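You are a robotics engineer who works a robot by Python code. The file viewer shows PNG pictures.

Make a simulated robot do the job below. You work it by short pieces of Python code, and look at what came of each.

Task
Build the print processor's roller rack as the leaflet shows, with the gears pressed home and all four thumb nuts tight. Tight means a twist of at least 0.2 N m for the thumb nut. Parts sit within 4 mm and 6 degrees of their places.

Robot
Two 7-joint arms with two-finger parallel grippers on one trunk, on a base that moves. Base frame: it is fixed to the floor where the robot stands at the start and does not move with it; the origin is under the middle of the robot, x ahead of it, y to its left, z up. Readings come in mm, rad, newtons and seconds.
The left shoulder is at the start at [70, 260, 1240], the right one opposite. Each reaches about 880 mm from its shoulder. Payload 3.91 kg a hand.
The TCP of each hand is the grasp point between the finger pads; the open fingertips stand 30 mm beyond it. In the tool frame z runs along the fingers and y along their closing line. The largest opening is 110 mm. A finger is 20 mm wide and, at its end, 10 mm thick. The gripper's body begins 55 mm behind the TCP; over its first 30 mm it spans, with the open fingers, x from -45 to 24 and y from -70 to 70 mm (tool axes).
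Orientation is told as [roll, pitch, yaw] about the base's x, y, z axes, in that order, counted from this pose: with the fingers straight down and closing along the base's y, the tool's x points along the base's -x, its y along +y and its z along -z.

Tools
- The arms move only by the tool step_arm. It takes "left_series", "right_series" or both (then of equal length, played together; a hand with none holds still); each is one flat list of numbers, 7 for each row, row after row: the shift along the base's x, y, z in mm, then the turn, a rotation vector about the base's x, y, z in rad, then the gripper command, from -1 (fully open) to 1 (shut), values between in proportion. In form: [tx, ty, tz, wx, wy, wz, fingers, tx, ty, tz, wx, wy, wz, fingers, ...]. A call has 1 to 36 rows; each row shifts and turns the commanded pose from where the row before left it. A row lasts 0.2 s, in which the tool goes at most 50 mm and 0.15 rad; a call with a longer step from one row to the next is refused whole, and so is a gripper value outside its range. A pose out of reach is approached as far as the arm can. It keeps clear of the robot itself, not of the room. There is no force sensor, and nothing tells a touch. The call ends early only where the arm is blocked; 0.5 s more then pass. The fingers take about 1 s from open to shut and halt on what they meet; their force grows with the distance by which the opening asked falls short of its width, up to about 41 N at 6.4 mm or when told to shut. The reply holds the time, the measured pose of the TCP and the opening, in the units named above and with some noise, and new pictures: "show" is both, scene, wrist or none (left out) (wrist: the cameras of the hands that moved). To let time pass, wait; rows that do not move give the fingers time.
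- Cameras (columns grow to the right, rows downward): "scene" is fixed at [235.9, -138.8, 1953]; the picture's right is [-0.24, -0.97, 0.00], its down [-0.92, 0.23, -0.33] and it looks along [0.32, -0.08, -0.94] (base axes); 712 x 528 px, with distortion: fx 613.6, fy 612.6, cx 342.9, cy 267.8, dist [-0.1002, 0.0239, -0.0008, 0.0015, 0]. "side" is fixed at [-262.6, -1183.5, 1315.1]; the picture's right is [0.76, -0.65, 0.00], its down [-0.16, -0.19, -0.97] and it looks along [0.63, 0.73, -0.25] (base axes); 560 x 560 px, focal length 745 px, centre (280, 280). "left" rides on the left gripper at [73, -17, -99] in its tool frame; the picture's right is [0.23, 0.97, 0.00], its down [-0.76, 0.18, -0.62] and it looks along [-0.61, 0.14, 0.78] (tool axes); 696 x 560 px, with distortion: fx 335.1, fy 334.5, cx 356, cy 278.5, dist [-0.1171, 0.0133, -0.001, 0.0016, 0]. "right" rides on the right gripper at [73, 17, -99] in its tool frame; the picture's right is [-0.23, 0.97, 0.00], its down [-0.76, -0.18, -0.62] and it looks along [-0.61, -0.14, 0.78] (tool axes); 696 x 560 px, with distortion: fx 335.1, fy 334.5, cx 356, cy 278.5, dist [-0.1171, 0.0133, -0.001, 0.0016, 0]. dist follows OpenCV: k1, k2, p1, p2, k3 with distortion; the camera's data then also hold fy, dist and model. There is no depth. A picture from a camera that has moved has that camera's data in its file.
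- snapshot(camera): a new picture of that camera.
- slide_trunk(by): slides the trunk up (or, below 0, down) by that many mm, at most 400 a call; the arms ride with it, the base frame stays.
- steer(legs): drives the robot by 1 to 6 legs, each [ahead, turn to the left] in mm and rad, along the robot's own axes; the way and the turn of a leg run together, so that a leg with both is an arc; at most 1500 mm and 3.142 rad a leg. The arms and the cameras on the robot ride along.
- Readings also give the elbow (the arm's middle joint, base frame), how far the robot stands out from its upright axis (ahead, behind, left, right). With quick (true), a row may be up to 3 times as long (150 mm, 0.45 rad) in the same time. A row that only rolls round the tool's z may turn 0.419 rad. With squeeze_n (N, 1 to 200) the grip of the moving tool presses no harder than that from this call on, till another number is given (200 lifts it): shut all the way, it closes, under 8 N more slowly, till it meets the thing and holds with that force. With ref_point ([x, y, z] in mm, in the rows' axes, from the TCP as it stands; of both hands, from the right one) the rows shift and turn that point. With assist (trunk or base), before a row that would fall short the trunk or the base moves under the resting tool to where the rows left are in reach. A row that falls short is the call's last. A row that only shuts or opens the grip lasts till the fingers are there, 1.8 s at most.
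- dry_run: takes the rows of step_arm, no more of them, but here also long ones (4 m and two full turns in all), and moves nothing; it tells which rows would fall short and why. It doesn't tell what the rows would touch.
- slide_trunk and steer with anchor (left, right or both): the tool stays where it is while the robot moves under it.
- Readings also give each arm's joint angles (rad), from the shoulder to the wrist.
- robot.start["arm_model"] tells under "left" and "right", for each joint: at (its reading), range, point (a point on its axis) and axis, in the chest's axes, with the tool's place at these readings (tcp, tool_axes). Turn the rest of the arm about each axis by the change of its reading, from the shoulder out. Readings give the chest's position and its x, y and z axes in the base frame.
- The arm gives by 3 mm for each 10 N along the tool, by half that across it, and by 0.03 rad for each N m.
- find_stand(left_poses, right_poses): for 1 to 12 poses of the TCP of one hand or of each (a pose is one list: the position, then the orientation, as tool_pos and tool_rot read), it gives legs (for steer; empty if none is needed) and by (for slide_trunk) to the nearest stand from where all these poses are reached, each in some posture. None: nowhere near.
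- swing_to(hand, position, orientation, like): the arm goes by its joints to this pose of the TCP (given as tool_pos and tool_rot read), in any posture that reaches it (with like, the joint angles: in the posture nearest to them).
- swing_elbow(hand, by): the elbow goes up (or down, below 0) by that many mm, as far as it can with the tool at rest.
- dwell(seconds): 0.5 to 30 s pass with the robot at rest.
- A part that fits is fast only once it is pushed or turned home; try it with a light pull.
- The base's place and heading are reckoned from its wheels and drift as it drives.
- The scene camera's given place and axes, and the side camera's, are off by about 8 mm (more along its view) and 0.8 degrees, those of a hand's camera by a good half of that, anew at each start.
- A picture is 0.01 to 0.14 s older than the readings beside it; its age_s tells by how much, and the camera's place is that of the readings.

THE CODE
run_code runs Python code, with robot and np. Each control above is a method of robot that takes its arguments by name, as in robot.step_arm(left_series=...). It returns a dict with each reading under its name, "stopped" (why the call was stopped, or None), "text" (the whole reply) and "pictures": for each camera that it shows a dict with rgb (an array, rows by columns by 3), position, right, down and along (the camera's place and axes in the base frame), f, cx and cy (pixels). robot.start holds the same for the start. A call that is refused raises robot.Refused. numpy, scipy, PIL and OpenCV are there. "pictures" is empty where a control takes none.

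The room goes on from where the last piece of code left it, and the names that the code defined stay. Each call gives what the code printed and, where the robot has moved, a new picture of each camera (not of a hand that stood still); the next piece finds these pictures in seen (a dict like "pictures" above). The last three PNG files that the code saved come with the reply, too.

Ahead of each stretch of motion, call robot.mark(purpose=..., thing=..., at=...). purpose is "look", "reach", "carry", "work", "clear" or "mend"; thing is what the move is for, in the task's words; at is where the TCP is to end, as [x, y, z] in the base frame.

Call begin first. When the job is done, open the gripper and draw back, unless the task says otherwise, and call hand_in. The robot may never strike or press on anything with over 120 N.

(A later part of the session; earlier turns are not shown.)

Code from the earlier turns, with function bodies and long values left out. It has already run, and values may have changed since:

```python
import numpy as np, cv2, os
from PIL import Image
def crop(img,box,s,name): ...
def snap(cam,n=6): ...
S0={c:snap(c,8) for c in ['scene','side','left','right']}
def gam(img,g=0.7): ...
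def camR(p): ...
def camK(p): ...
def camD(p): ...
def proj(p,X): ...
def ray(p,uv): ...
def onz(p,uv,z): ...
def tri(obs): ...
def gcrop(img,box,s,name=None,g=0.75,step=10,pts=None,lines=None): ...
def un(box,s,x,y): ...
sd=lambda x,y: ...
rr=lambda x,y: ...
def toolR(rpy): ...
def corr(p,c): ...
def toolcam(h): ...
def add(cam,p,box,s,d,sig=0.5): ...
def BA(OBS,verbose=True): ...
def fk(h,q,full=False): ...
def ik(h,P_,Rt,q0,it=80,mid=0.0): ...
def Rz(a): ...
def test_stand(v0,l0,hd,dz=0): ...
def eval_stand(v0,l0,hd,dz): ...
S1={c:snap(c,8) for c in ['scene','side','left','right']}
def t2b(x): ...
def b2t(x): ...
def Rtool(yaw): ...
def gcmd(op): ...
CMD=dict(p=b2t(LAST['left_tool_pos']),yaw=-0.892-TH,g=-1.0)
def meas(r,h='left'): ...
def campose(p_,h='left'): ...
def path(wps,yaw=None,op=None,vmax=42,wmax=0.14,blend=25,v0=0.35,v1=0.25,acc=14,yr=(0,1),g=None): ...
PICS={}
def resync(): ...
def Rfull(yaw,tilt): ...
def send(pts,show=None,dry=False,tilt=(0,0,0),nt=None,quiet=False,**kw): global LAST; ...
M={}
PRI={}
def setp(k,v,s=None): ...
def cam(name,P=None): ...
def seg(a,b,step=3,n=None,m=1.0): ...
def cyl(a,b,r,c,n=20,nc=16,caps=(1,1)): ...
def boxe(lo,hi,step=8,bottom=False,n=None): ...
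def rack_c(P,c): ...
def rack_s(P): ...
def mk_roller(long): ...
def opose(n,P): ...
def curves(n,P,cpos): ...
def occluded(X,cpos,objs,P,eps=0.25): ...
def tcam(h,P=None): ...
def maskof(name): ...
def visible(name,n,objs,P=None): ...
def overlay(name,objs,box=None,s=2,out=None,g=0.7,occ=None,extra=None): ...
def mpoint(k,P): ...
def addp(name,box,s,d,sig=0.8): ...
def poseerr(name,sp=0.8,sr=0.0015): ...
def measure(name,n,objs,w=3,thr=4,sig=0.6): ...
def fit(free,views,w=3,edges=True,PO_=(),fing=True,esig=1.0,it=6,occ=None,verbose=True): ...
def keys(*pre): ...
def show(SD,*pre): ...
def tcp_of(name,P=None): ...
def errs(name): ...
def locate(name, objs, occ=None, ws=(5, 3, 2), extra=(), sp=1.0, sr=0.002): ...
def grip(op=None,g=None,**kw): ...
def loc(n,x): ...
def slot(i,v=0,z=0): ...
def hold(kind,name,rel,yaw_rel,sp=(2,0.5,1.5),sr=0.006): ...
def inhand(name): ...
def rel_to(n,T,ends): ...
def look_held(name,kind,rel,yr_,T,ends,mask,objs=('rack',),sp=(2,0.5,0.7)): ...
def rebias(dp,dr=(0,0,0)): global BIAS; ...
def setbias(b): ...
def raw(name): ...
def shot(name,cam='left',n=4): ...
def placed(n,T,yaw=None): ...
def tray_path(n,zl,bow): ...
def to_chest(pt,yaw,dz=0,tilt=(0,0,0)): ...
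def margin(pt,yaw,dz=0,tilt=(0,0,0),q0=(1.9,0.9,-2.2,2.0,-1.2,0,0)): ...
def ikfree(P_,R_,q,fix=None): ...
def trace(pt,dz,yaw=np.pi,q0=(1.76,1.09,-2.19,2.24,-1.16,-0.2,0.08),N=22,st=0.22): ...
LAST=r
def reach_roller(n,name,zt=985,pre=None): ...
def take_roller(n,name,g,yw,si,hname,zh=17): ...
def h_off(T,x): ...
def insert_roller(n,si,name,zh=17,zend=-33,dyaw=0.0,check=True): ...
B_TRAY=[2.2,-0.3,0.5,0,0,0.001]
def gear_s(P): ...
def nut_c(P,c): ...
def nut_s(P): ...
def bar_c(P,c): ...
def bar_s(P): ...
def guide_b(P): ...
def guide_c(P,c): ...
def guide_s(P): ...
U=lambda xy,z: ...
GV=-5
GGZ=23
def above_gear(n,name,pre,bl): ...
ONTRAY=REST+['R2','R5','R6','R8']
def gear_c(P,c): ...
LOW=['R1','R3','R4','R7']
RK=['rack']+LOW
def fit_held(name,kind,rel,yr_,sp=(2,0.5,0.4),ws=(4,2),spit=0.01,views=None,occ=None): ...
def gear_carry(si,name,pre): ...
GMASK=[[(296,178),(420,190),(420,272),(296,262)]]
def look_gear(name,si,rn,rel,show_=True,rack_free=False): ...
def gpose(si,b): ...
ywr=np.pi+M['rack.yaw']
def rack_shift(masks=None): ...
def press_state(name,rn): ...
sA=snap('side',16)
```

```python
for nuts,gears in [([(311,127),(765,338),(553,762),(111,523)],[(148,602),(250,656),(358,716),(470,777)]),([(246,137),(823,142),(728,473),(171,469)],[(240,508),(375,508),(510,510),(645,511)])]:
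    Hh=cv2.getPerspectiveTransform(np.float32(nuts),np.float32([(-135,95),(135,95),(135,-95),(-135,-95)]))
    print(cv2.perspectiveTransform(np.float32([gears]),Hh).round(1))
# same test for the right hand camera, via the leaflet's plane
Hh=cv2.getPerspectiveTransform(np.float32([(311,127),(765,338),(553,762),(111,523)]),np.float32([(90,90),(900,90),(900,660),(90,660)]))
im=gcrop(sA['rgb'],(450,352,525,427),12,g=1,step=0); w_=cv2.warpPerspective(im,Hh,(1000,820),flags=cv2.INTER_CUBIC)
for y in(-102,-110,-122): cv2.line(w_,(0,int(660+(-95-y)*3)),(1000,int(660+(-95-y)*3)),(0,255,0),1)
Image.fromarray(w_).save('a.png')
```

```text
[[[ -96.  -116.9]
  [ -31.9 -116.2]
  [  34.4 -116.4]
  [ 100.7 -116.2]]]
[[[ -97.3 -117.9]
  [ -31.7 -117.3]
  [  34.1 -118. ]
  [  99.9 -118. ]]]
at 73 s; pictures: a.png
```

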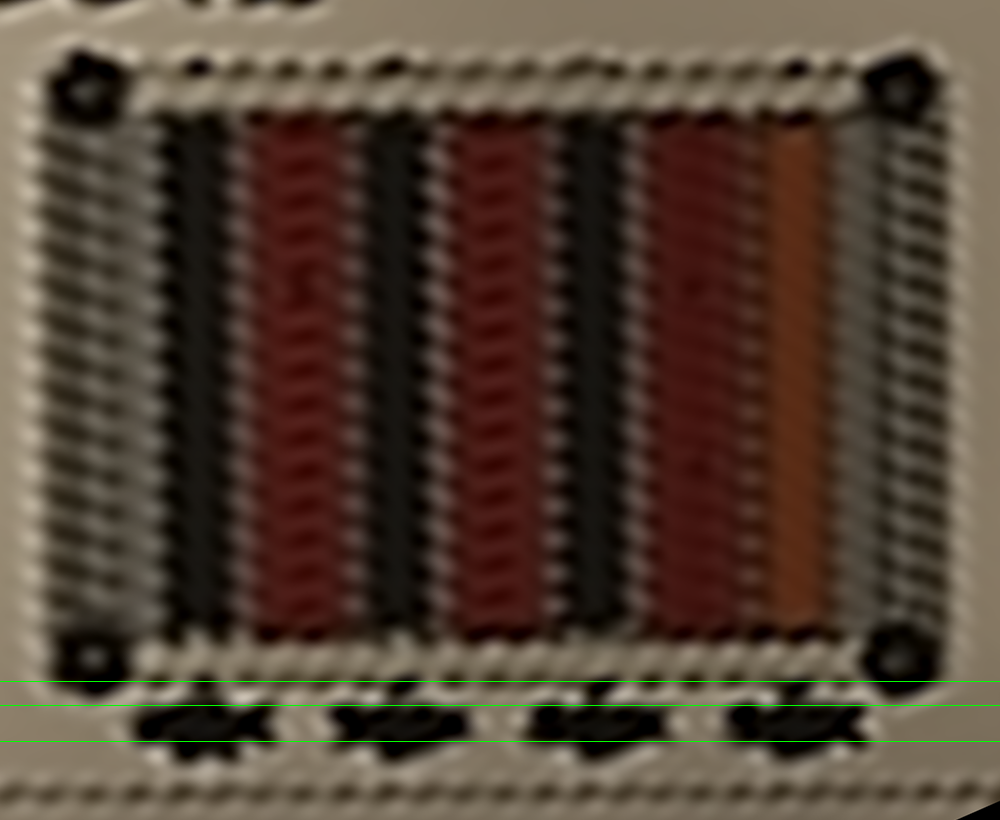

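```python
robot.mark(purpose='mend',thing='gear',at=list(t2b(gpose(0,-108.4))))
send([(*gpose(0,b),ywr,1) for b in(-110,-106,-103,-102)])
shot('f11'); b=press_state('f11','R1')
assert abs(b+108.35)<0.5
robot.mark(purpose='clear',thing='gear',at=list(t2b(gpose(0,-108.8)+[0,0,90])))
send([(*gpose(0,-108.8),ywr,1)]); grip(52)
shot('f12'); press_state('f12','R1')
Image.fromarray(np.hstack([gcrop(PICS[k]['rgb'],(290,110,450,290),3,g=0.55) for k in('f8','f11','f12')])).save('a.png')
```

```text
t73.9 n4 cmd [ 455.9 -101.   926.6] yaw 3.159 err [-6.8  0.  -1.2] [ 0.0038  0.0091 -0.0009] open 42.4 q [ 1.54  0.16 -2.06  2.09 -1.14 -0.26  0.88]
  cam-derived err [-6.8  1.1  0.8] [ 0.0038  0.0101 -0.0013]
f11:132/0.43
  located: actual-cmd [-5.66  0.4   0.32] [ 0.0037  0.0106 -0.0009]  vs prior [ 1.1003 -0.1723  0.5188 -0.0002  0.0011  0.0002] sd [0.08 0.08 0.18]
   R1 axial 1.99   R3 axial 0.01  back face at -107.90 (if it has not slipped)
t74.5 n1 cmd [ 449.1 -101.1  926.6] yaw 3.159 err [-0.4 -0.7 -0.4] [ 0.0041 -0.0039  0.0042] open 42.4 q [ 1.54  0.15 -2.06  2.1  -1.15 -0.27  0.9 ]
t75.5 n1 cmd [ 449.1 -101.1  926.6] yaw 3.159 err [-0.8 -0.7 -0.6] [ 0.0041 -0.0039  0.0012] open 52.3 q [ 1.54  0.15 -2.07  2.1  -1.15 -0.28  0.91]
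  cam-derived err [-0.4  0.9 -0.2] [ 0.004  -0.0034  0.0009]
f12:128/0.49
  located: actual-cmd [ 0.07  0.19 -0.11] [ 0.0036 -0.0026  0.0006]  vs prior [ 0.6984  0.1037  0.2813 -0.0004  0.001  -0.0004] sd [0.07 0.08 0.19]
   R1 axial 2.02   R3 axial 0.02  back face at -108.66 (if it has not slipped)
at 76 s; pictures: scene, left, side, a.png
```

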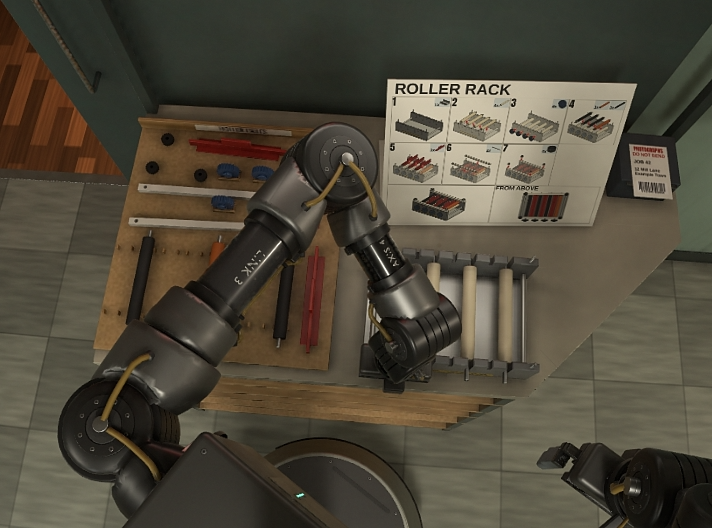

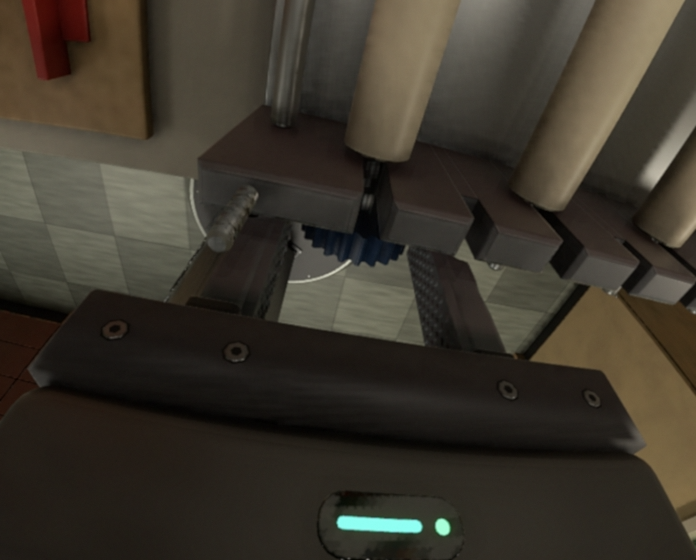

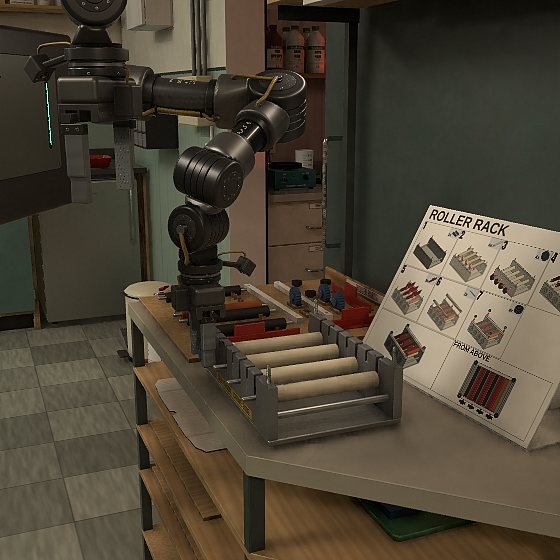

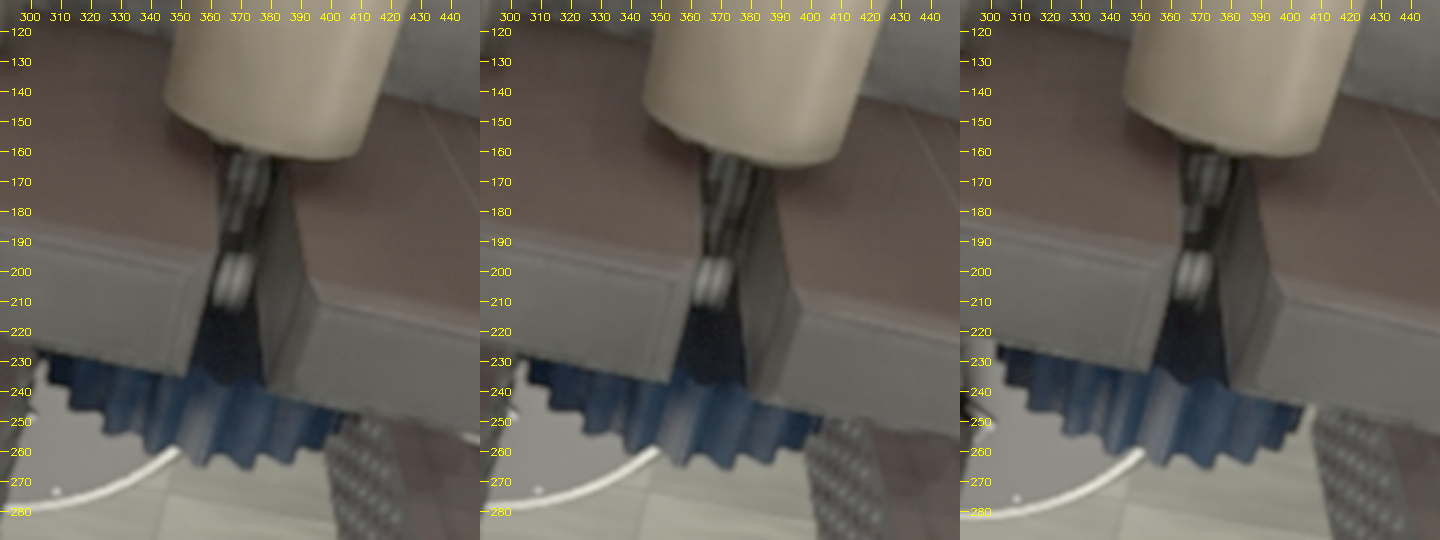

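```python
robot.mark(purpose='mend',thing='gear',at=list(t2b(gpose(0,-110))))
grip(g=1.0)
send([(*gpose(0,-110.6),ywr,1)])
shot('f13'); press_state('f13','R1')
Image.fromarray(np.hstack([gcrop(PICS[k]['rgb'],(290,110,450,290),3,g=0.55) for k in('f9','f12','f13')])).save('a.png')
```

```text
t76.4 n1 cmd [ 449.1 -101.1  926.6] yaw 3.159 err [-0.6 -0.6 -0.4] [ 0.0041 -0.0039  0.0012] open 42.2 q [ 1.54  0.15 -2.06  2.1  -1.15 -0.27  0.91]
t76.9 n1 cmd [ 447.3 -101.1  926.6] yaw 3.159 err [-0.4 -0.8 -0.5] [ 0.0041 -0.0039  0.0012] open 42.2 q [ 1.54  0.14 -2.06  2.1  -1.15 -0.28  0.91]
  cam-derived err [0.8 0.6 0.6] [ 0.0034 -0.0048  0.004 ]
f13:134/0.42
  located: actual-cmd [0.64 0.01 0.26] [ 0.0034 -0.0031  0.0014]  vs prior [ 0.3933  0.1321  0.1889 -0.0003  0.0012 -0.0012] sd [0.07 0.07 0.19]
   R1 axial 0.51   R3 axial 0.10  back face at -109.89 (if it has not slipped)
at 77 s; pictures: scene, left, side, a.png
```

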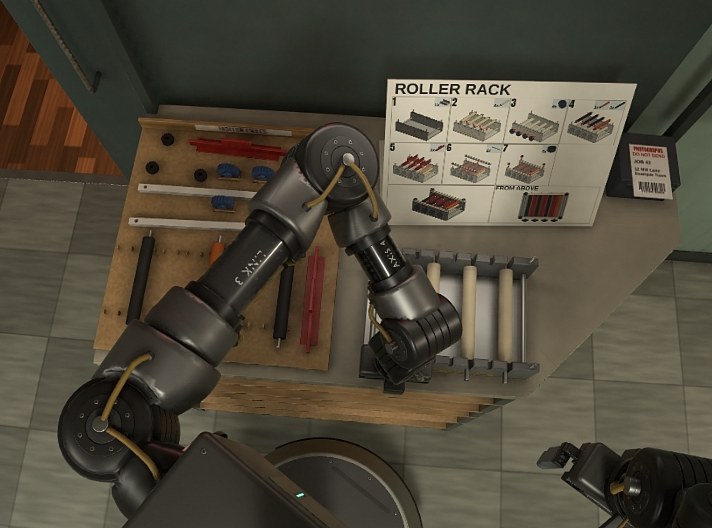

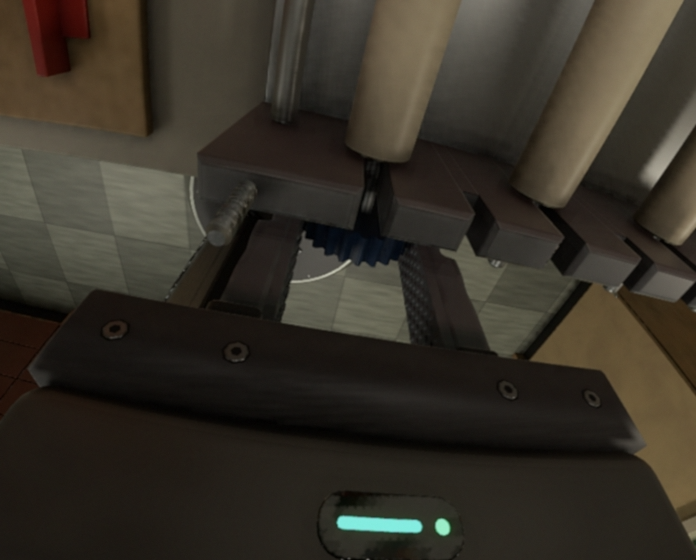

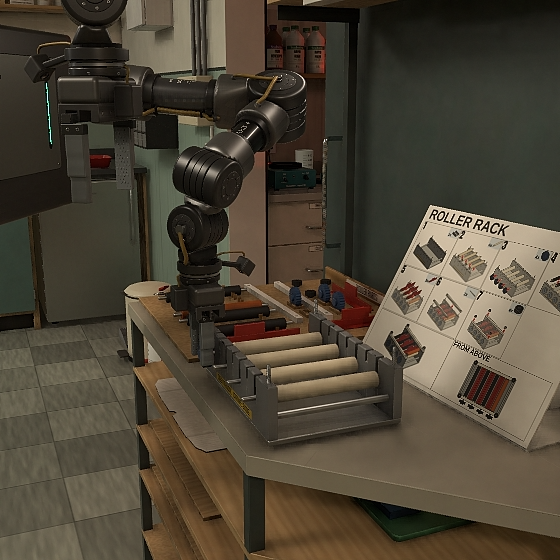

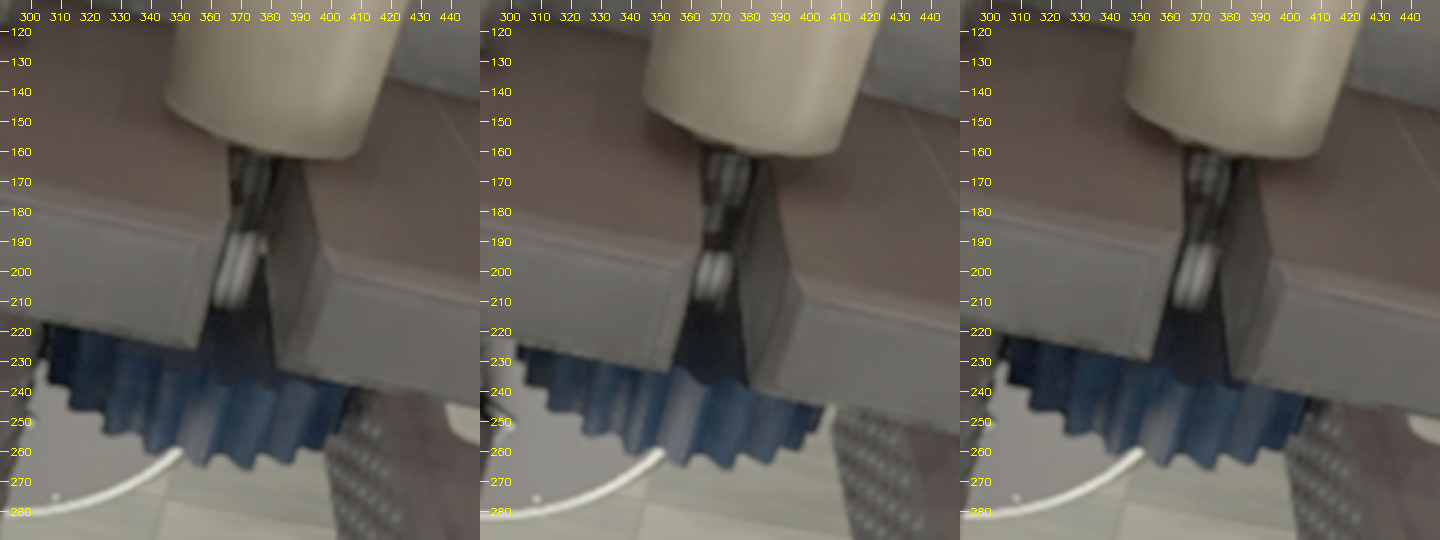

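```python
robot.mark(purpose='clear',thing='gear',at=list(t2b(CMD['p']+[0,0,80])))
grip(52)
def gear_done(n,si):
    placed(n,slot(si,-115.8,-33)); 
    if n in ONTRAY: ONTRAY.remove(n)
gear_done('G4',0)
def fetch_gear(n,name,si):
    c=CMD['p'].copy(); g=loc(n,(GV,0,GGZ)); yw=np.pi+0.022
    robot.mark(purpose='reach',thing='gear',at=list(t2b(g))); setbias(B_TRAY); c=CMD['p'].copy()
    send(path([[c[0]-3,c[1],1005],[600,min(-20,c[1]+130),1005],g+[0,0,65],g+[0,0,12]],yaw=yw,op=52,blend=[25,80,30]))
    ref=[k for k in ONTRAY if k[0] in 'BGND']
    shot(name+'1'); locate(name+'1',ref,occ=ONTRAY,ws=(8,4,2)); print('  raw',raw(name+'1'))
    e=errs(name+'1'); assert np.abs(e[0]).max()<4; rebias(e[0])
    send([(*(g+[0,0,4]),yw,CMD['g']),(*g,yw,CMD['g']),(*g,yw,1.0),(*g,yw,1.0)]); assert 41<LAST['left_opening']<44
    shot(name+'2'); locate(name+'2',[k for k in ref if k!=n],occ=ONTRAY)
    t,R=tcp_of(name+'2'); rel=Rz(-0.022)@(loc(n,(0,0,0))-t); rel[2]=878.5-t[2] if n in('G3','G4') else rel[2]
    ih=fit_held(name+'2','G4',(rel[0],0,rel[2]),np.pi,sp=(1,0.5,0.2))
    GIH[:]=ih[0]
    gear_carry(si,name+'3',[[600,min(-20,slot(si)[1]+130),1022]])
    return look_gear(name+'3',si,LOW[si//2],(GIH[0],0,-GIH[2]))
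GIH=np.zeros(3); B_TRAY=[2.1,-0.6,0.3,0,0,0.0]; B_RACK=[2.6,-0.5,1.6,0,0,0.0]
o=fetch_gear('G3','g',2)
```

```text
t77.7 n1 cmd [ 447.3 -101.1  926.6] yaw 3.159 err [-0.5 -1.1 -0.7] [ 0.0041 -0.0039  0.0012] open 52.4 q [ 1.54  0.14 -2.06  2.1  -1.15 -0.28  0.91]
t81.4 n16 cmd [742.6 249.2 913.2] yaw 3.164 err [-1.9  1.8 -2.3] [0.0039 0.0031 0.004 ] open 52.4 q [ 1.58  1.19 -2.15  1.6  -1.01 -0.01 -0.58]
  cam-derived err [-1.4  3.3 -1.4] [0.0019 0.0003 0.005 ]
g1:640/0.41
  located: actual-cmd [-2.07  1.77 -1.47] [ 0.0019 -0.0004  0.0039]  vs prior [-0.4534 -0.7458  0.3777 -0.001  -0.0021 -0.0006] sd [0.05 0.07 0.08]
  raw [ 0.0324  1.1683 -1.1736  0.0019 -0.0004  0.0039]
t83.2 n4 cmd [742.6 249.2 901.2] yaw 3.164 err [ 0.6 -0.7  0. ] [0.002 0.001 0.004] open 42.1 q [ 1.56  1.17 -2.14  1.58 -0.98 -0.01 -0.58]
  cam-derived err [ 0.6 -1.1  2.6] [0.0003 0.001  0.0055]
g2:527/0.48
  located: actual-cmd [ 0.5  -1.42  1.21] [-0.0002 -0.0033  0.0043]  vs prior [-0.0971 -0.4934 -0.0747 -0.0013 -0.0043 -0.0005] sd [0.04 0.08 0.08]
g2:63/0.38
  in hand [array([ 4.038,  0.267, 23.893]), array([ 0.   , -0.001,  0.001])]
t87.3 n18 cmd [ 432.8 -167.3  926. ] yaw 3.159 err [ 0.1 -1.3  0. ] [ 0.0011 -0.004   0.0012] open 42.1 q [ 1.56 -0.01 -2.05  1.91 -1.12 -0.17  0.88]
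  cam-derived err [-0.1  0.6  0.7] [ 0.0005 -0.0015  0.0011]
g3:248/0.70
  located: actual-cmd [ 0.57 -1.    0.89] [-0.0007 -0.0018 -0.0003]  vs prior [ 0.5672 -0.6463  0.5259 -0.0015  0.0009 -0.0014] sd [0.04 0.06 0.15]
g3:55/0.60
  in hand [array([ 3.85 ,  0.135, 23.891]), array([ 0.001, -0.002,  0.   ])]
  bore-tip [-6.88 -1.28  0.21]  bore to wall -24.760000000000005 yaw -0.0005
at 87 s; pictures: scene, left, side, a.png
```

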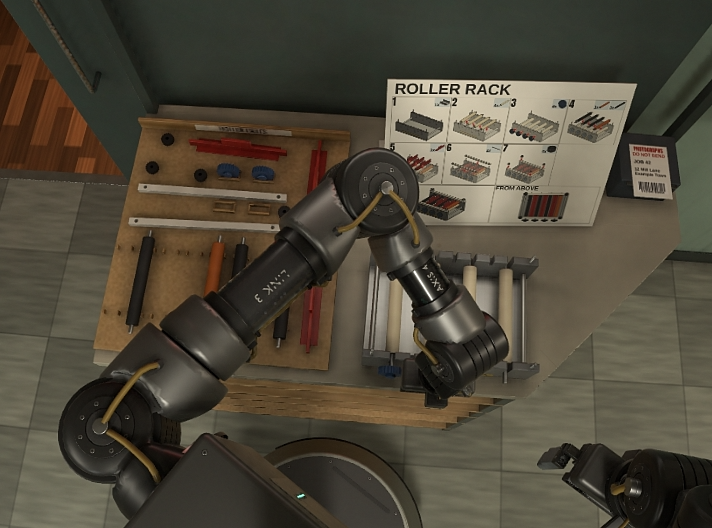

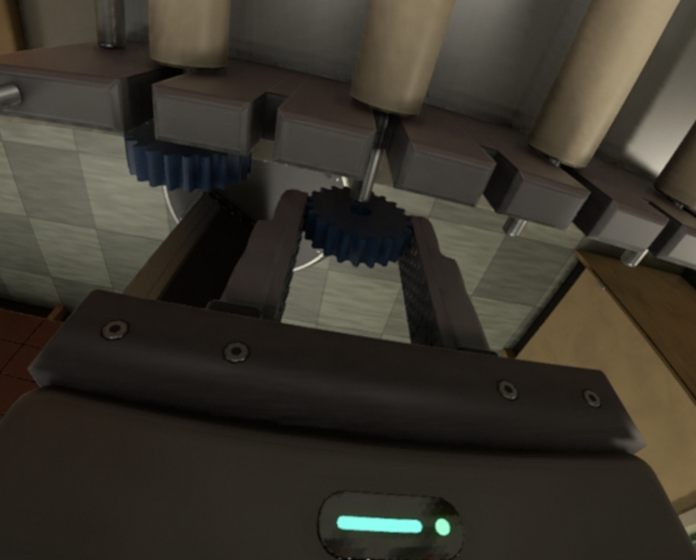

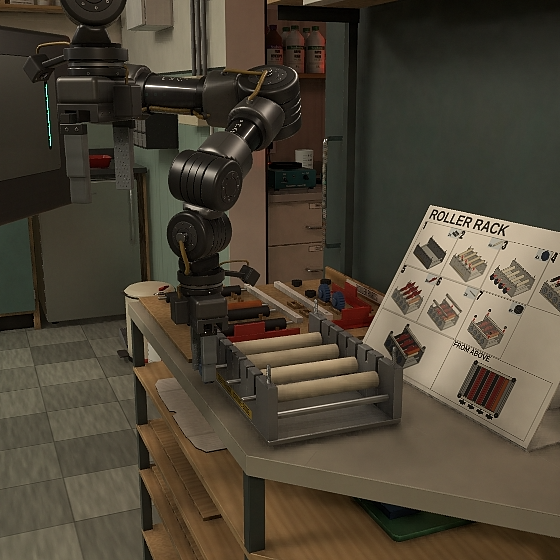

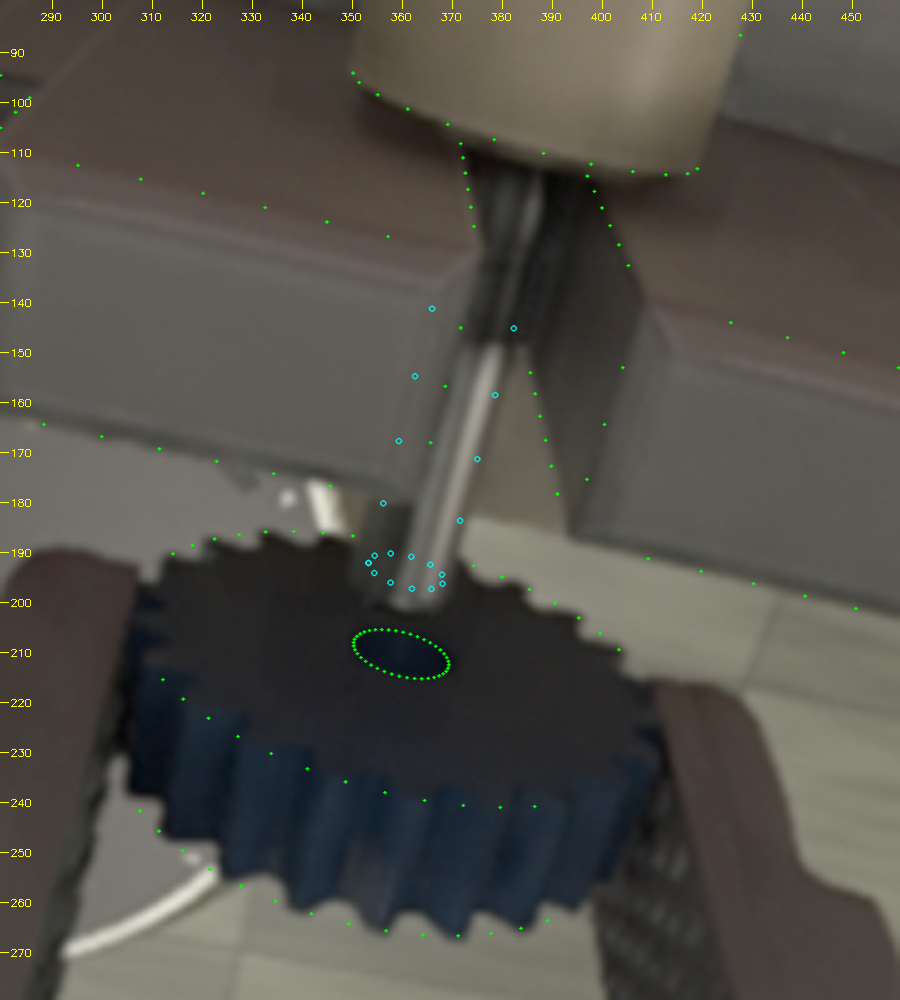

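```python
def gpose(si,b): return slot(si,b-M['gear.t']-GIH[0],-32.8+GIH[2])
def press_state(name,rn,guess=None):
    p_=PICS[name]; p_['masks']=GMASK; p_.pop('mask',None); locate(name,['rack'],occ=RK,ws=(8,4,2))
    Rr,tr=opose('rack',M)
    if guess is not None: M[rn+'.v']+=guess-(Rr.T@(opose(rn,M)[1]-tr))[0]
    PRI[rn+'.v']=(M[rn+'.v'],3)
    for w in(6,4,2): fit([rn+'.v',rn+'.l'],{name:[rn]},w=w,fing=False,it=2,occ=RK,verbose=False)
    a=(Rr.T@(opose(rn,M)[1]-tr))[0]
    t,R=tcp_of(name); b=(Rr.T@(t+R@[GIH[0]+M['gear.t'],0,GIH[2]]-tr))[0]; print('  roller axial %.2f back face %.2f  offset %.2f (home: -110.37)'%(a,b,b-a)); return a,b
def press_gear(n,si,name,lat=0.15):
    rn=LOW[si//2]; Rr,tr=opose('rack',M); ywr=np.pi+M['rack.yaw']
    t,R=tcp_of(name+'3'); bore=loc('H',(M['gear.t'],0,0)); o=Rr.T@(bore-loc(rn,(-120,0,0))); b0=(Rr.T@(bore-tr))[0]
    assert abs(o[1])<3.5 and abs(o[2])<3.5 and -131<b0<-122
    here=gpose(si,b0)+Rr@[0,o[1]+lat,o[2]-0.2]; rebias(here-CMD['p'])
    robot.mark(purpose='work',thing='gear',at=list(t2b(gpose(si,-108.4))))
    send([(*gpose(si,b),ywr,1) for b in(-124,-121.5,-118.5,-115.5)])
    shot(name+'4'); a,b=press_state(name+'4',rn); assert b>-117.3,'not on the axle'
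    send([(*gpose(si,b),ywr,1) for b in(-111,-107,-104,-103)])
    shot(name+'5'); a,b=press_state(name+'5',rn,2.0); assert b>-109.0,'not home'
    send([(*gpose(si,b),ywr,1) for b in(-107.5,-110.3)])
    shot(name+'6'); a,b=press_state(name+'6',rn,0.6)
    Image.fromarray(np.hstack([gcrop(PICS[name+k]['rgb'],(290,110,450,290),3,g=0.55) for k in '456'])).save('b.png')
    return a,b
a,b=press_gear('G3',2,'g')
```

```text
t88.6 n4 cmd [ 444.4 -167.1  927.1] yaw 3.159 err [-0.   0.1 -1.5] [-0.0009 -0.003   0.0012] open 42.1 q [ 1.56  0.02 -2.05  1.9  -1.12 -0.17  0.85]
  cam-derived err [0.2 1.  0.8] [-0.0017 -0.0026  0.0032]
g4:185/0.51
  located: actual-cmd [ 0.48  0.99 -0.24] [-0.0021 -0.0018  0.001 ]  vs prior [ 0.3954  0.442   0.1063 -0.0008  0.001  -0.0012] sd [0.05 0.06 0.15]
  roller axial 1.94 back face -114.96  offset -116.90 (home: -110.37)
t89.5 n4 cmd [ 456.9 -166.9  927.1] yaw 3.159 err [-6.3  0.4 -1. ] [-0.002   0.001  -0.0018] open 42.1 q [ 1.56  0.04 -2.05  1.89 -1.11 -0.16  0.82]
  cam-derived err [-6.8  1.3 -0.5] [-0.0031  0.0028 -0.001 ]
g5:171/0.55
  located: actual-cmd [-5.16  1.08 -0.23] [-0.0032  0.0028 -0.0028]  vs prior [ 1.3925  0.2519  0.5149 -0.0006  0.0009 -0.0014] sd [0.06 0.07 0.14]
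  roller axial 1.86 back face -108.21  offset -110.07 (home: -110.37)
t90.3 n2 cmd [ 449.6 -167.   927.1] yaw 3.159 err [ 0.5 -0.2 -1.9] [-0.0019 -0.003  -0.0008] open 42.1 q [ 1.56  0.03 -2.05  1.89 -1.12 -0.16  0.83]
  cam-derived err [-0.2  1.5  1. ] [-0.0041 -0.0047  0.0006]
g6:181/0.46
  located: actual-cmd [0.98 1.04 0.02] [-0.0034 -0.0031 -0.001 ]  vs prior [ 0.8461  0.3728  0.4741 -0.0004  0.0008 -0.0009] sd [0.05 0.06 0.13]
  roller axial 0.99 back face -109.23  offset -110.22 (home: -110.37)
at 90 s; pictures: scene, left, side, b.png
```

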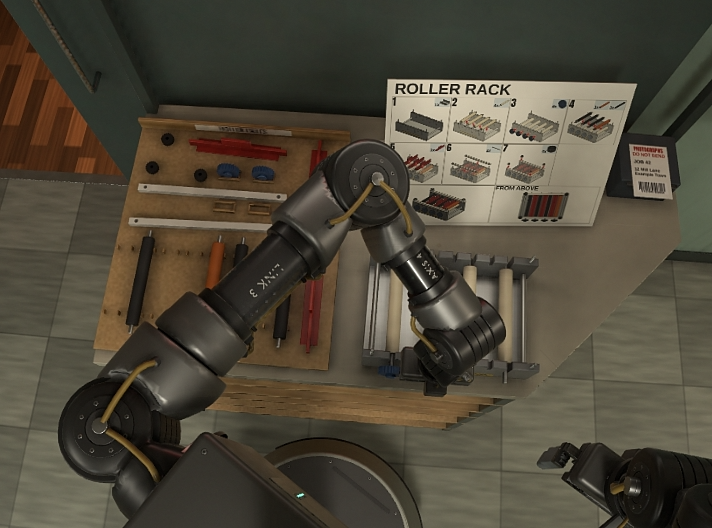

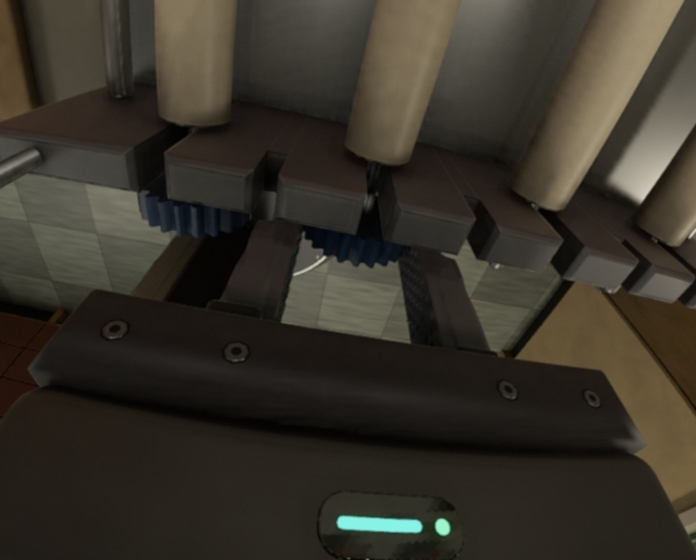

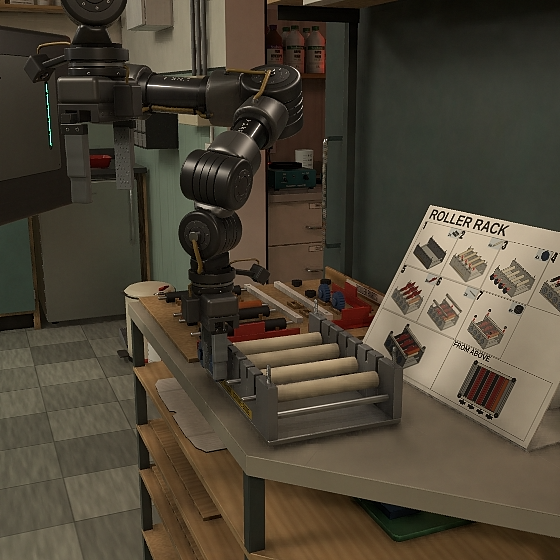

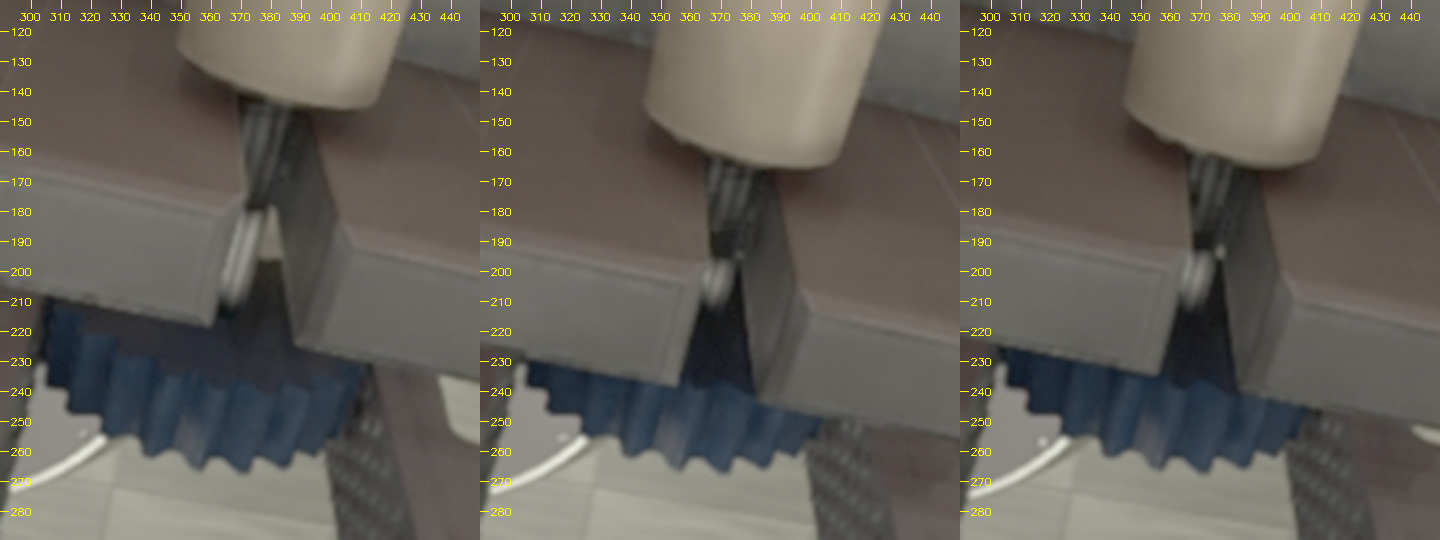

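```python
robot.mark(purpose='clear',thing='gear',at=list(t2b(CMD['p']+[0,0,80])))
grip(52); gear_done('G3',2)
o=fetch_gear('G2','h',4)
```

```text
t91.2 n1 cmd [ 449.6 -167.   927.1] yaw 3.159 err [-0.2 -0.3 -4. ] [ 0.0051 -0.0029 -0.0018] open 52.3 q [ 1.56  0.02 -2.05  1.89 -1.12 -0.16  0.83]
t95.1 n17 cmd [813.5 180.8 914. ] yaw 3.164 err [-0.7  0.3  0.1] [0.002 0.    0.   ] open 52.3 q [ 1.56  0.91 -2.17  1.26 -0.98  0.16 -0.59]
  cam-derived err [-1.5  3.4  2. ] [ 0.0004  0.0013 -0.0008]
h1:558/0.53
  located: actual-cmd [-1.57  0.66 -0.6 ] [ 0.0002 -0.0004 -0.0004]  vs prior [-0.4541 -1.2276 -1.6412 -0.001  -0.0011  0.    ] sd [0.06 0.08 0.07]
  raw [ 0.5309  0.0574 -0.3029  0.0002 -0.0004 -0.0004]
t96.7 n4 cmd [813.5 180.8 902. ] yaw 3.164 err [ 1.8 -0.9  0.6] [ 0.    -0.001  0.006] open 42.1 q [ 1.55  0.9  -2.17  1.25 -0.98  0.17 -0.59]
  cam-derived err [2.3 0.6 2.3] [ 0.0028 -0.0006  0.0082]
h2:413/0.46
  located: actual-cmd [ 1.18 -0.3   0.88] [ 0.0006 -0.0009  0.0093]  vs prior [-0.8579 -0.1622 -0.5695 -0.0009 -0.0001  0.0022] sd [0.05 0.1  0.07]
h2:61/0.36
  in hand [array([ 4.784,  0.206, 23.873]), array([-0.001,  0.004,  0.001])]
t101.0 n19 cmd [ 433.9 -233.2  926. ] yaw 3.159 err [-0.8 -1.2 -2.2] [ 0.0041 -0.0039  0.0042] open 42.1 q [ 1.55 -0.13 -2.03  1.65 -1.12 -0.06  0.78]
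  cam-derived err [-0.9 -0.4 -2. ] [ 0.0026 -0.003   0.0036]
h3:231/0.59
  located: actual-cmd [-1.17 -0.5  -0.87] [ 0.0018 -0.0029  0.0032]  vs prior [-0.3387  0.3004  1.2427 -0.0015  0.0006 -0.0006] sd [0.04 0.05 0.16]
h3:51/0.52
  in hand [array([ 4.653,  0.288, 23.877]), array([-0.002, -0.003,  0.001])]
  bore-tip [-6.87 -0.28 -1.87]  bore to wall -25.659999999999997 yaw 0.0021
at 101 s; pictures: scene, left, side, a.png
```

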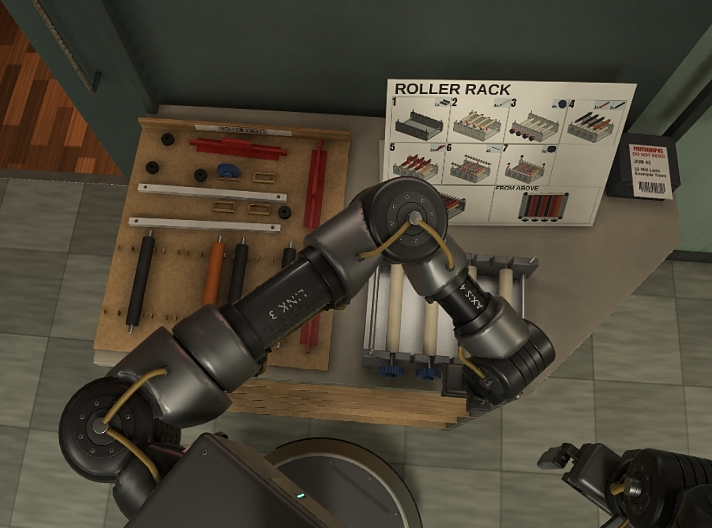

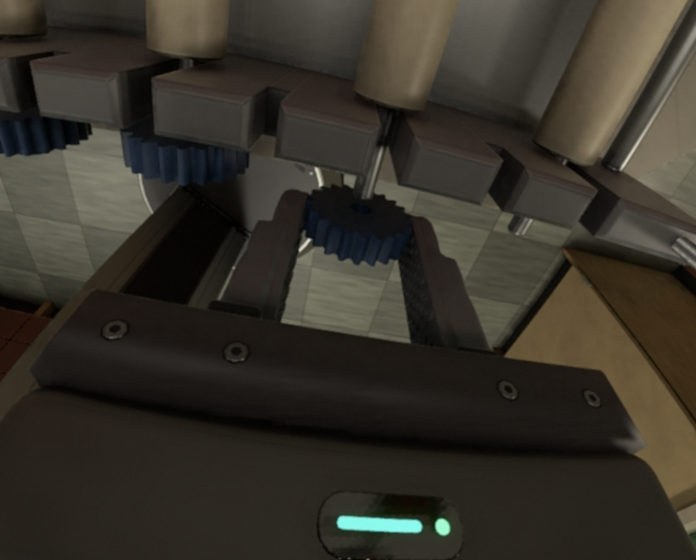

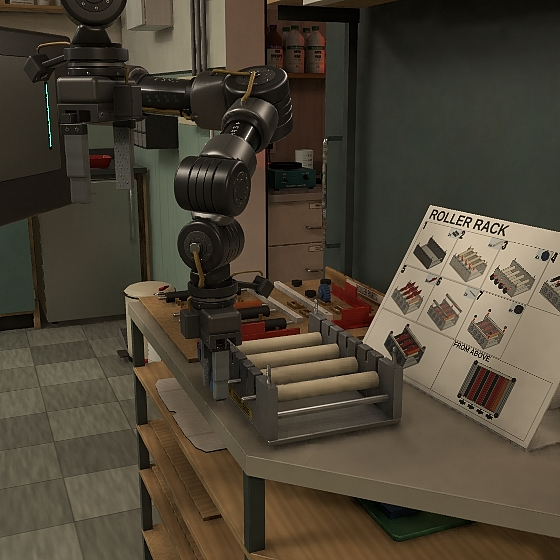

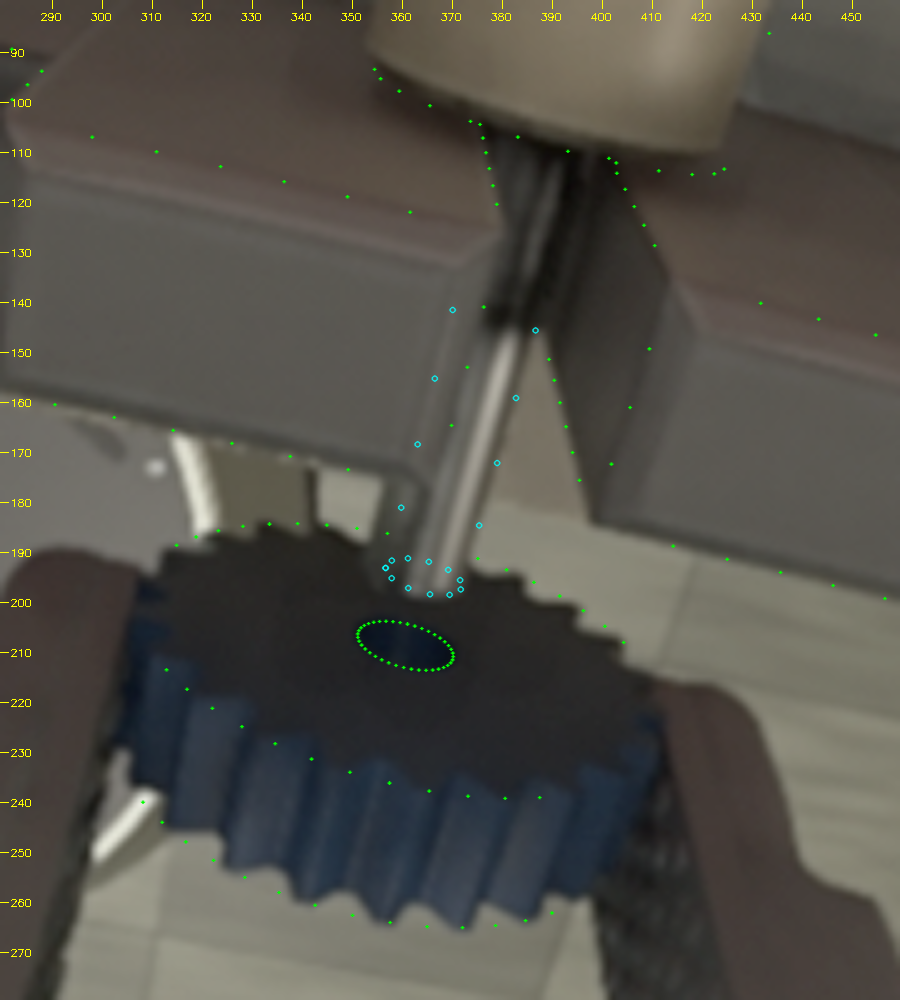

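```python
a,b=press_gear('G2',4,'h',lat=-0.5)
```

```text
t102.3 n4 cmd [ 444.9 -233.   927.1] yaw 3.159 err [ 1.5  0.2 -0.7] [ 0.0041 -0.0039  0.0062] open 42.1 q [ 1.56 -0.11 -2.03  1.64 -1.12 -0.05  0.75]
  cam-derived err [1.2 0.4 1.3] [ 0.0019 -0.0029  0.0046]
h4:179/0.61
  located: actual-cmd [1.29 1.1  0.65] [ 0.0025 -0.0019  0.004 ]  vs prior [-0.05    0.7872  0.3207 -0.0005  0.0014 -0.0014] sd [0.05 0.06 0.14]
  roller axial -1.98 back face -114.15  offset -112.16 (home: -110.37)
t103.2 n4 cmd [ 457.4 -232.7  927.1] yaw 3.159 err [-4.3 -0.8 -0.5] [0.001  0.001  0.0032] open 42.1 q [ 1.56 -0.09 -2.03  1.63 -1.11 -0.04  0.72]
  cam-derived err [-6.4  1.   0.5] [0.002  0.0016 0.0029]
h5:167/0.61
  located: actual-cmd [-4.93  0.77  0.63] [0.0009 0.0026 0.0035]  vs prior [ 0.4624  0.6756  0.594  -0.0006  0.0013  0.0005] sd [0.06 0.07 0.14]
  roller axial 1.92 back face -107.97  offset -109.89 (home: -110.37)
t103.9 n2 cmd [ 450.1 -232.9  927.1] yaw 3.159 err [ 2.6 -0.7 -0.5] [0.001  0.     0.0032] open 42.1 q [ 1.56 -0.1  -2.03  1.64 -1.12 -0.04  0.73]
  cam-derived err [ 1.5  1.2 -0.5] [ 0.0015 -0.0014  0.0028]
h6:167/0.59
  located: actual-cmd [2.11 0.97 0.59] [0.0007 0.0004 0.0035]  vs prior [ 0.0635  0.7157  1.0575 -0.0005  0.0011  0.0006] sd [0.06 0.07 0.14]
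  roller axial 1.96 back face -108.19  offset -110.15 (home: -110.37)
at 104 s; pictures: scene, left, side, b.png
```

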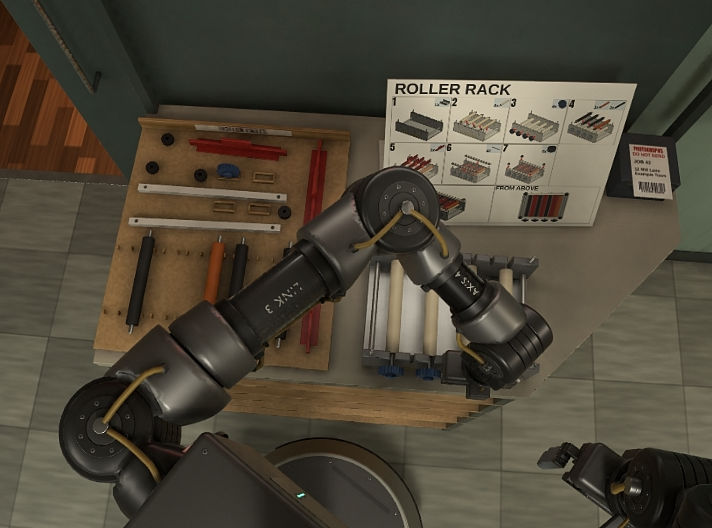

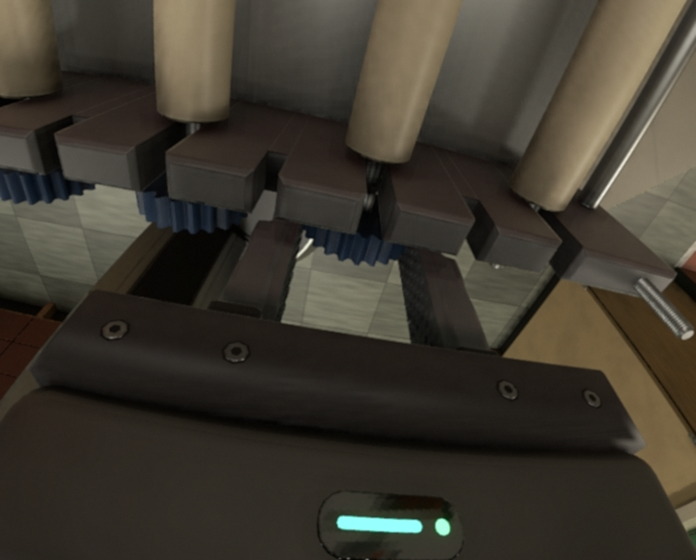

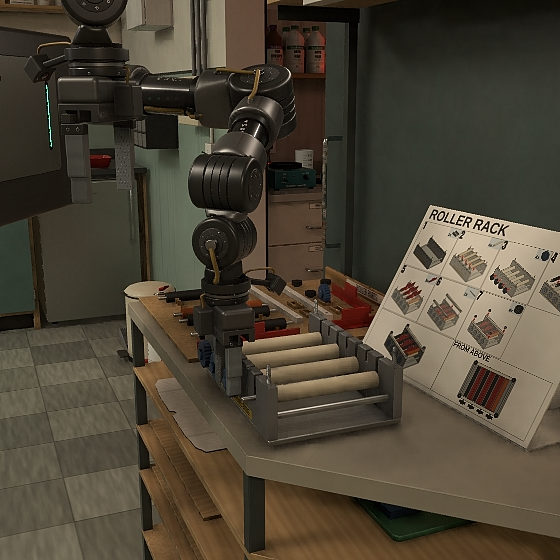

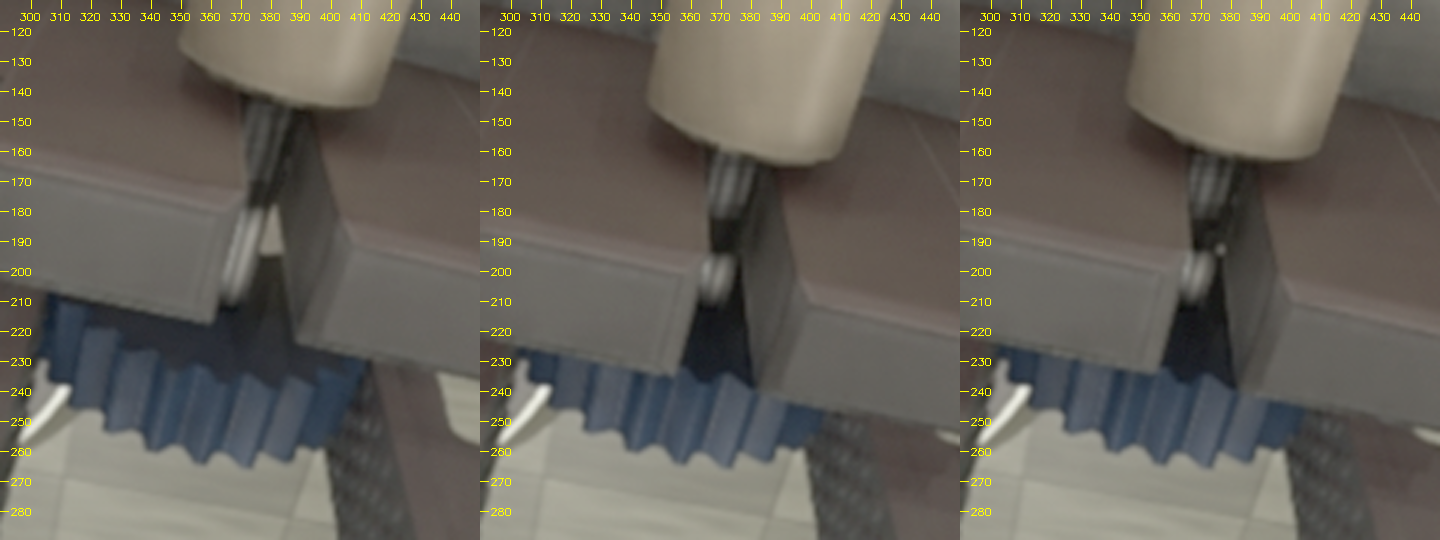

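```python
send([(*gpose(4,-111.6),ywr,1)])
shot('h7'); a,b=press_state('h7','R4',0.8)
assert a<1.6 and abs(b-a+110.25)<0.3
robot.mark(purpose='clear',thing='gear',at=list(t2b(CMD['p']+[0,0,80])))
grip(52); gear_done('G2',4)
o=fetch_gear('G1','i',6)
```

```text
t104.4 n1 cmd [ 448.8 -232.9  927.1] yaw 3.159 err [ 0.7 -0.5 -0.1] [0.003  0.0001 0.0052] open 42.1 q [ 1.56 -0.1  -2.03  1.64 -1.12 -0.04  0.74]
  cam-derived err [0.7 0.3 1.2] [0.0041 0.0009 0.0043]
h7:172/0.61
  located: actual-cmd [1.56 0.8  0.75] [0.0032 0.0018 0.0052]  vs prior [ 0.8663  0.8697  0.1605 -0.0003  0.0013  0.0005] sd [0.05 0.06 0.13]
  roller axial 0.07 back face -110.07  offset -110.14 (home: -110.37)
t104.9 n1 cmd [ 448.8 -232.9  927.1] yaw 3.159 err [ 0.5 -0.8 -0.3] [0.003  0.0011 0.0052] open 52.2 q [ 1.56 -0.1  -2.03  1.64 -1.12 -0.04  0.74]
t109.2 n19 cmd [812.  250.6 913.8] yaw 3.164 err [ 0.8  1.4 -0.7] [0.003  0.0001 0.001 ] open 52.2 q [ 1.61  1.04 -2.21  1.27 -0.99  0.18 -0.71]
  cam-derived err [-0.7  2.7  0.2] [ 0.0018  0.0017 -0.0004]
i1:553/0.55
  located: actual-cmd [-0.45  1.28 -0.29] [ 0.0024  0.0008 -0.0024]  vs prior [-0.4693 -0.7695 -0.0414  0.     -0.0001 -0.0027] sd [0.07 0.08 0.07]
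  raw [ 1.6499  0.6797  0.0102  0.0024  0.0008 -0.0024]
t111.0 n4 cmd [812.  250.6 901.8] yaw 3.164 err [-0.6 -0.8 -0.9] [0.003  0.0011 0.008 ] open 42.4 q [ 1.57  1.03 -2.21  1.26 -0.96  0.18 -0.7 ]
  cam-derived err [-0.3 -0.8  1.5] [0.0029 0.0023 0.0065]
i2:408/0.53
  located: actual-cmd [-0.58 -1.47  0.7 ] [0.0028 0.0023 0.0042]  vs prior [-0.1209 -0.704   0.4413 -0.0001  0.0006 -0.0031] sd [0.06 0.11 0.08]
i2:63/0.47
  in hand [array([ 6.412,  0.185, 23.668]), array([-0.003,  0.008,  0.   ])]
t115.8 n21 cmd [ 435.1 -299.   926. ] yaw 3.159 err [-1.1  0.2 -1.7] [-0.003  -0.0011  0.0022] open 42.4 q [ 1.53 -0.27 -2.03  1.35 -1.12  0.05  0.64]
  cam-derived err [-0.8  1.5 -1.7] [-0.0052 -0.0016  0.0031]
i3:167/0.60
  located: actual-cmd [-0.21  1.43 -1.72] [-0.0048 -0.0015  0.0027]  vs prior [ 0.747   0.5658 -0.0298 -0.0007 -0.0002  0.0001] sd [0.05 0.06 0.19]
i3:47/0.45
  in hand [array([ 6.294,  0.027, 23.677]), array([ 0.005, -0.002, -0.001])]
  bore-tip [-4.58  1.15 -2.47]  bore to wall -23.060000000000002 yaw 0.0033
at 116 s; pictures: scene, left, side, a.png
```

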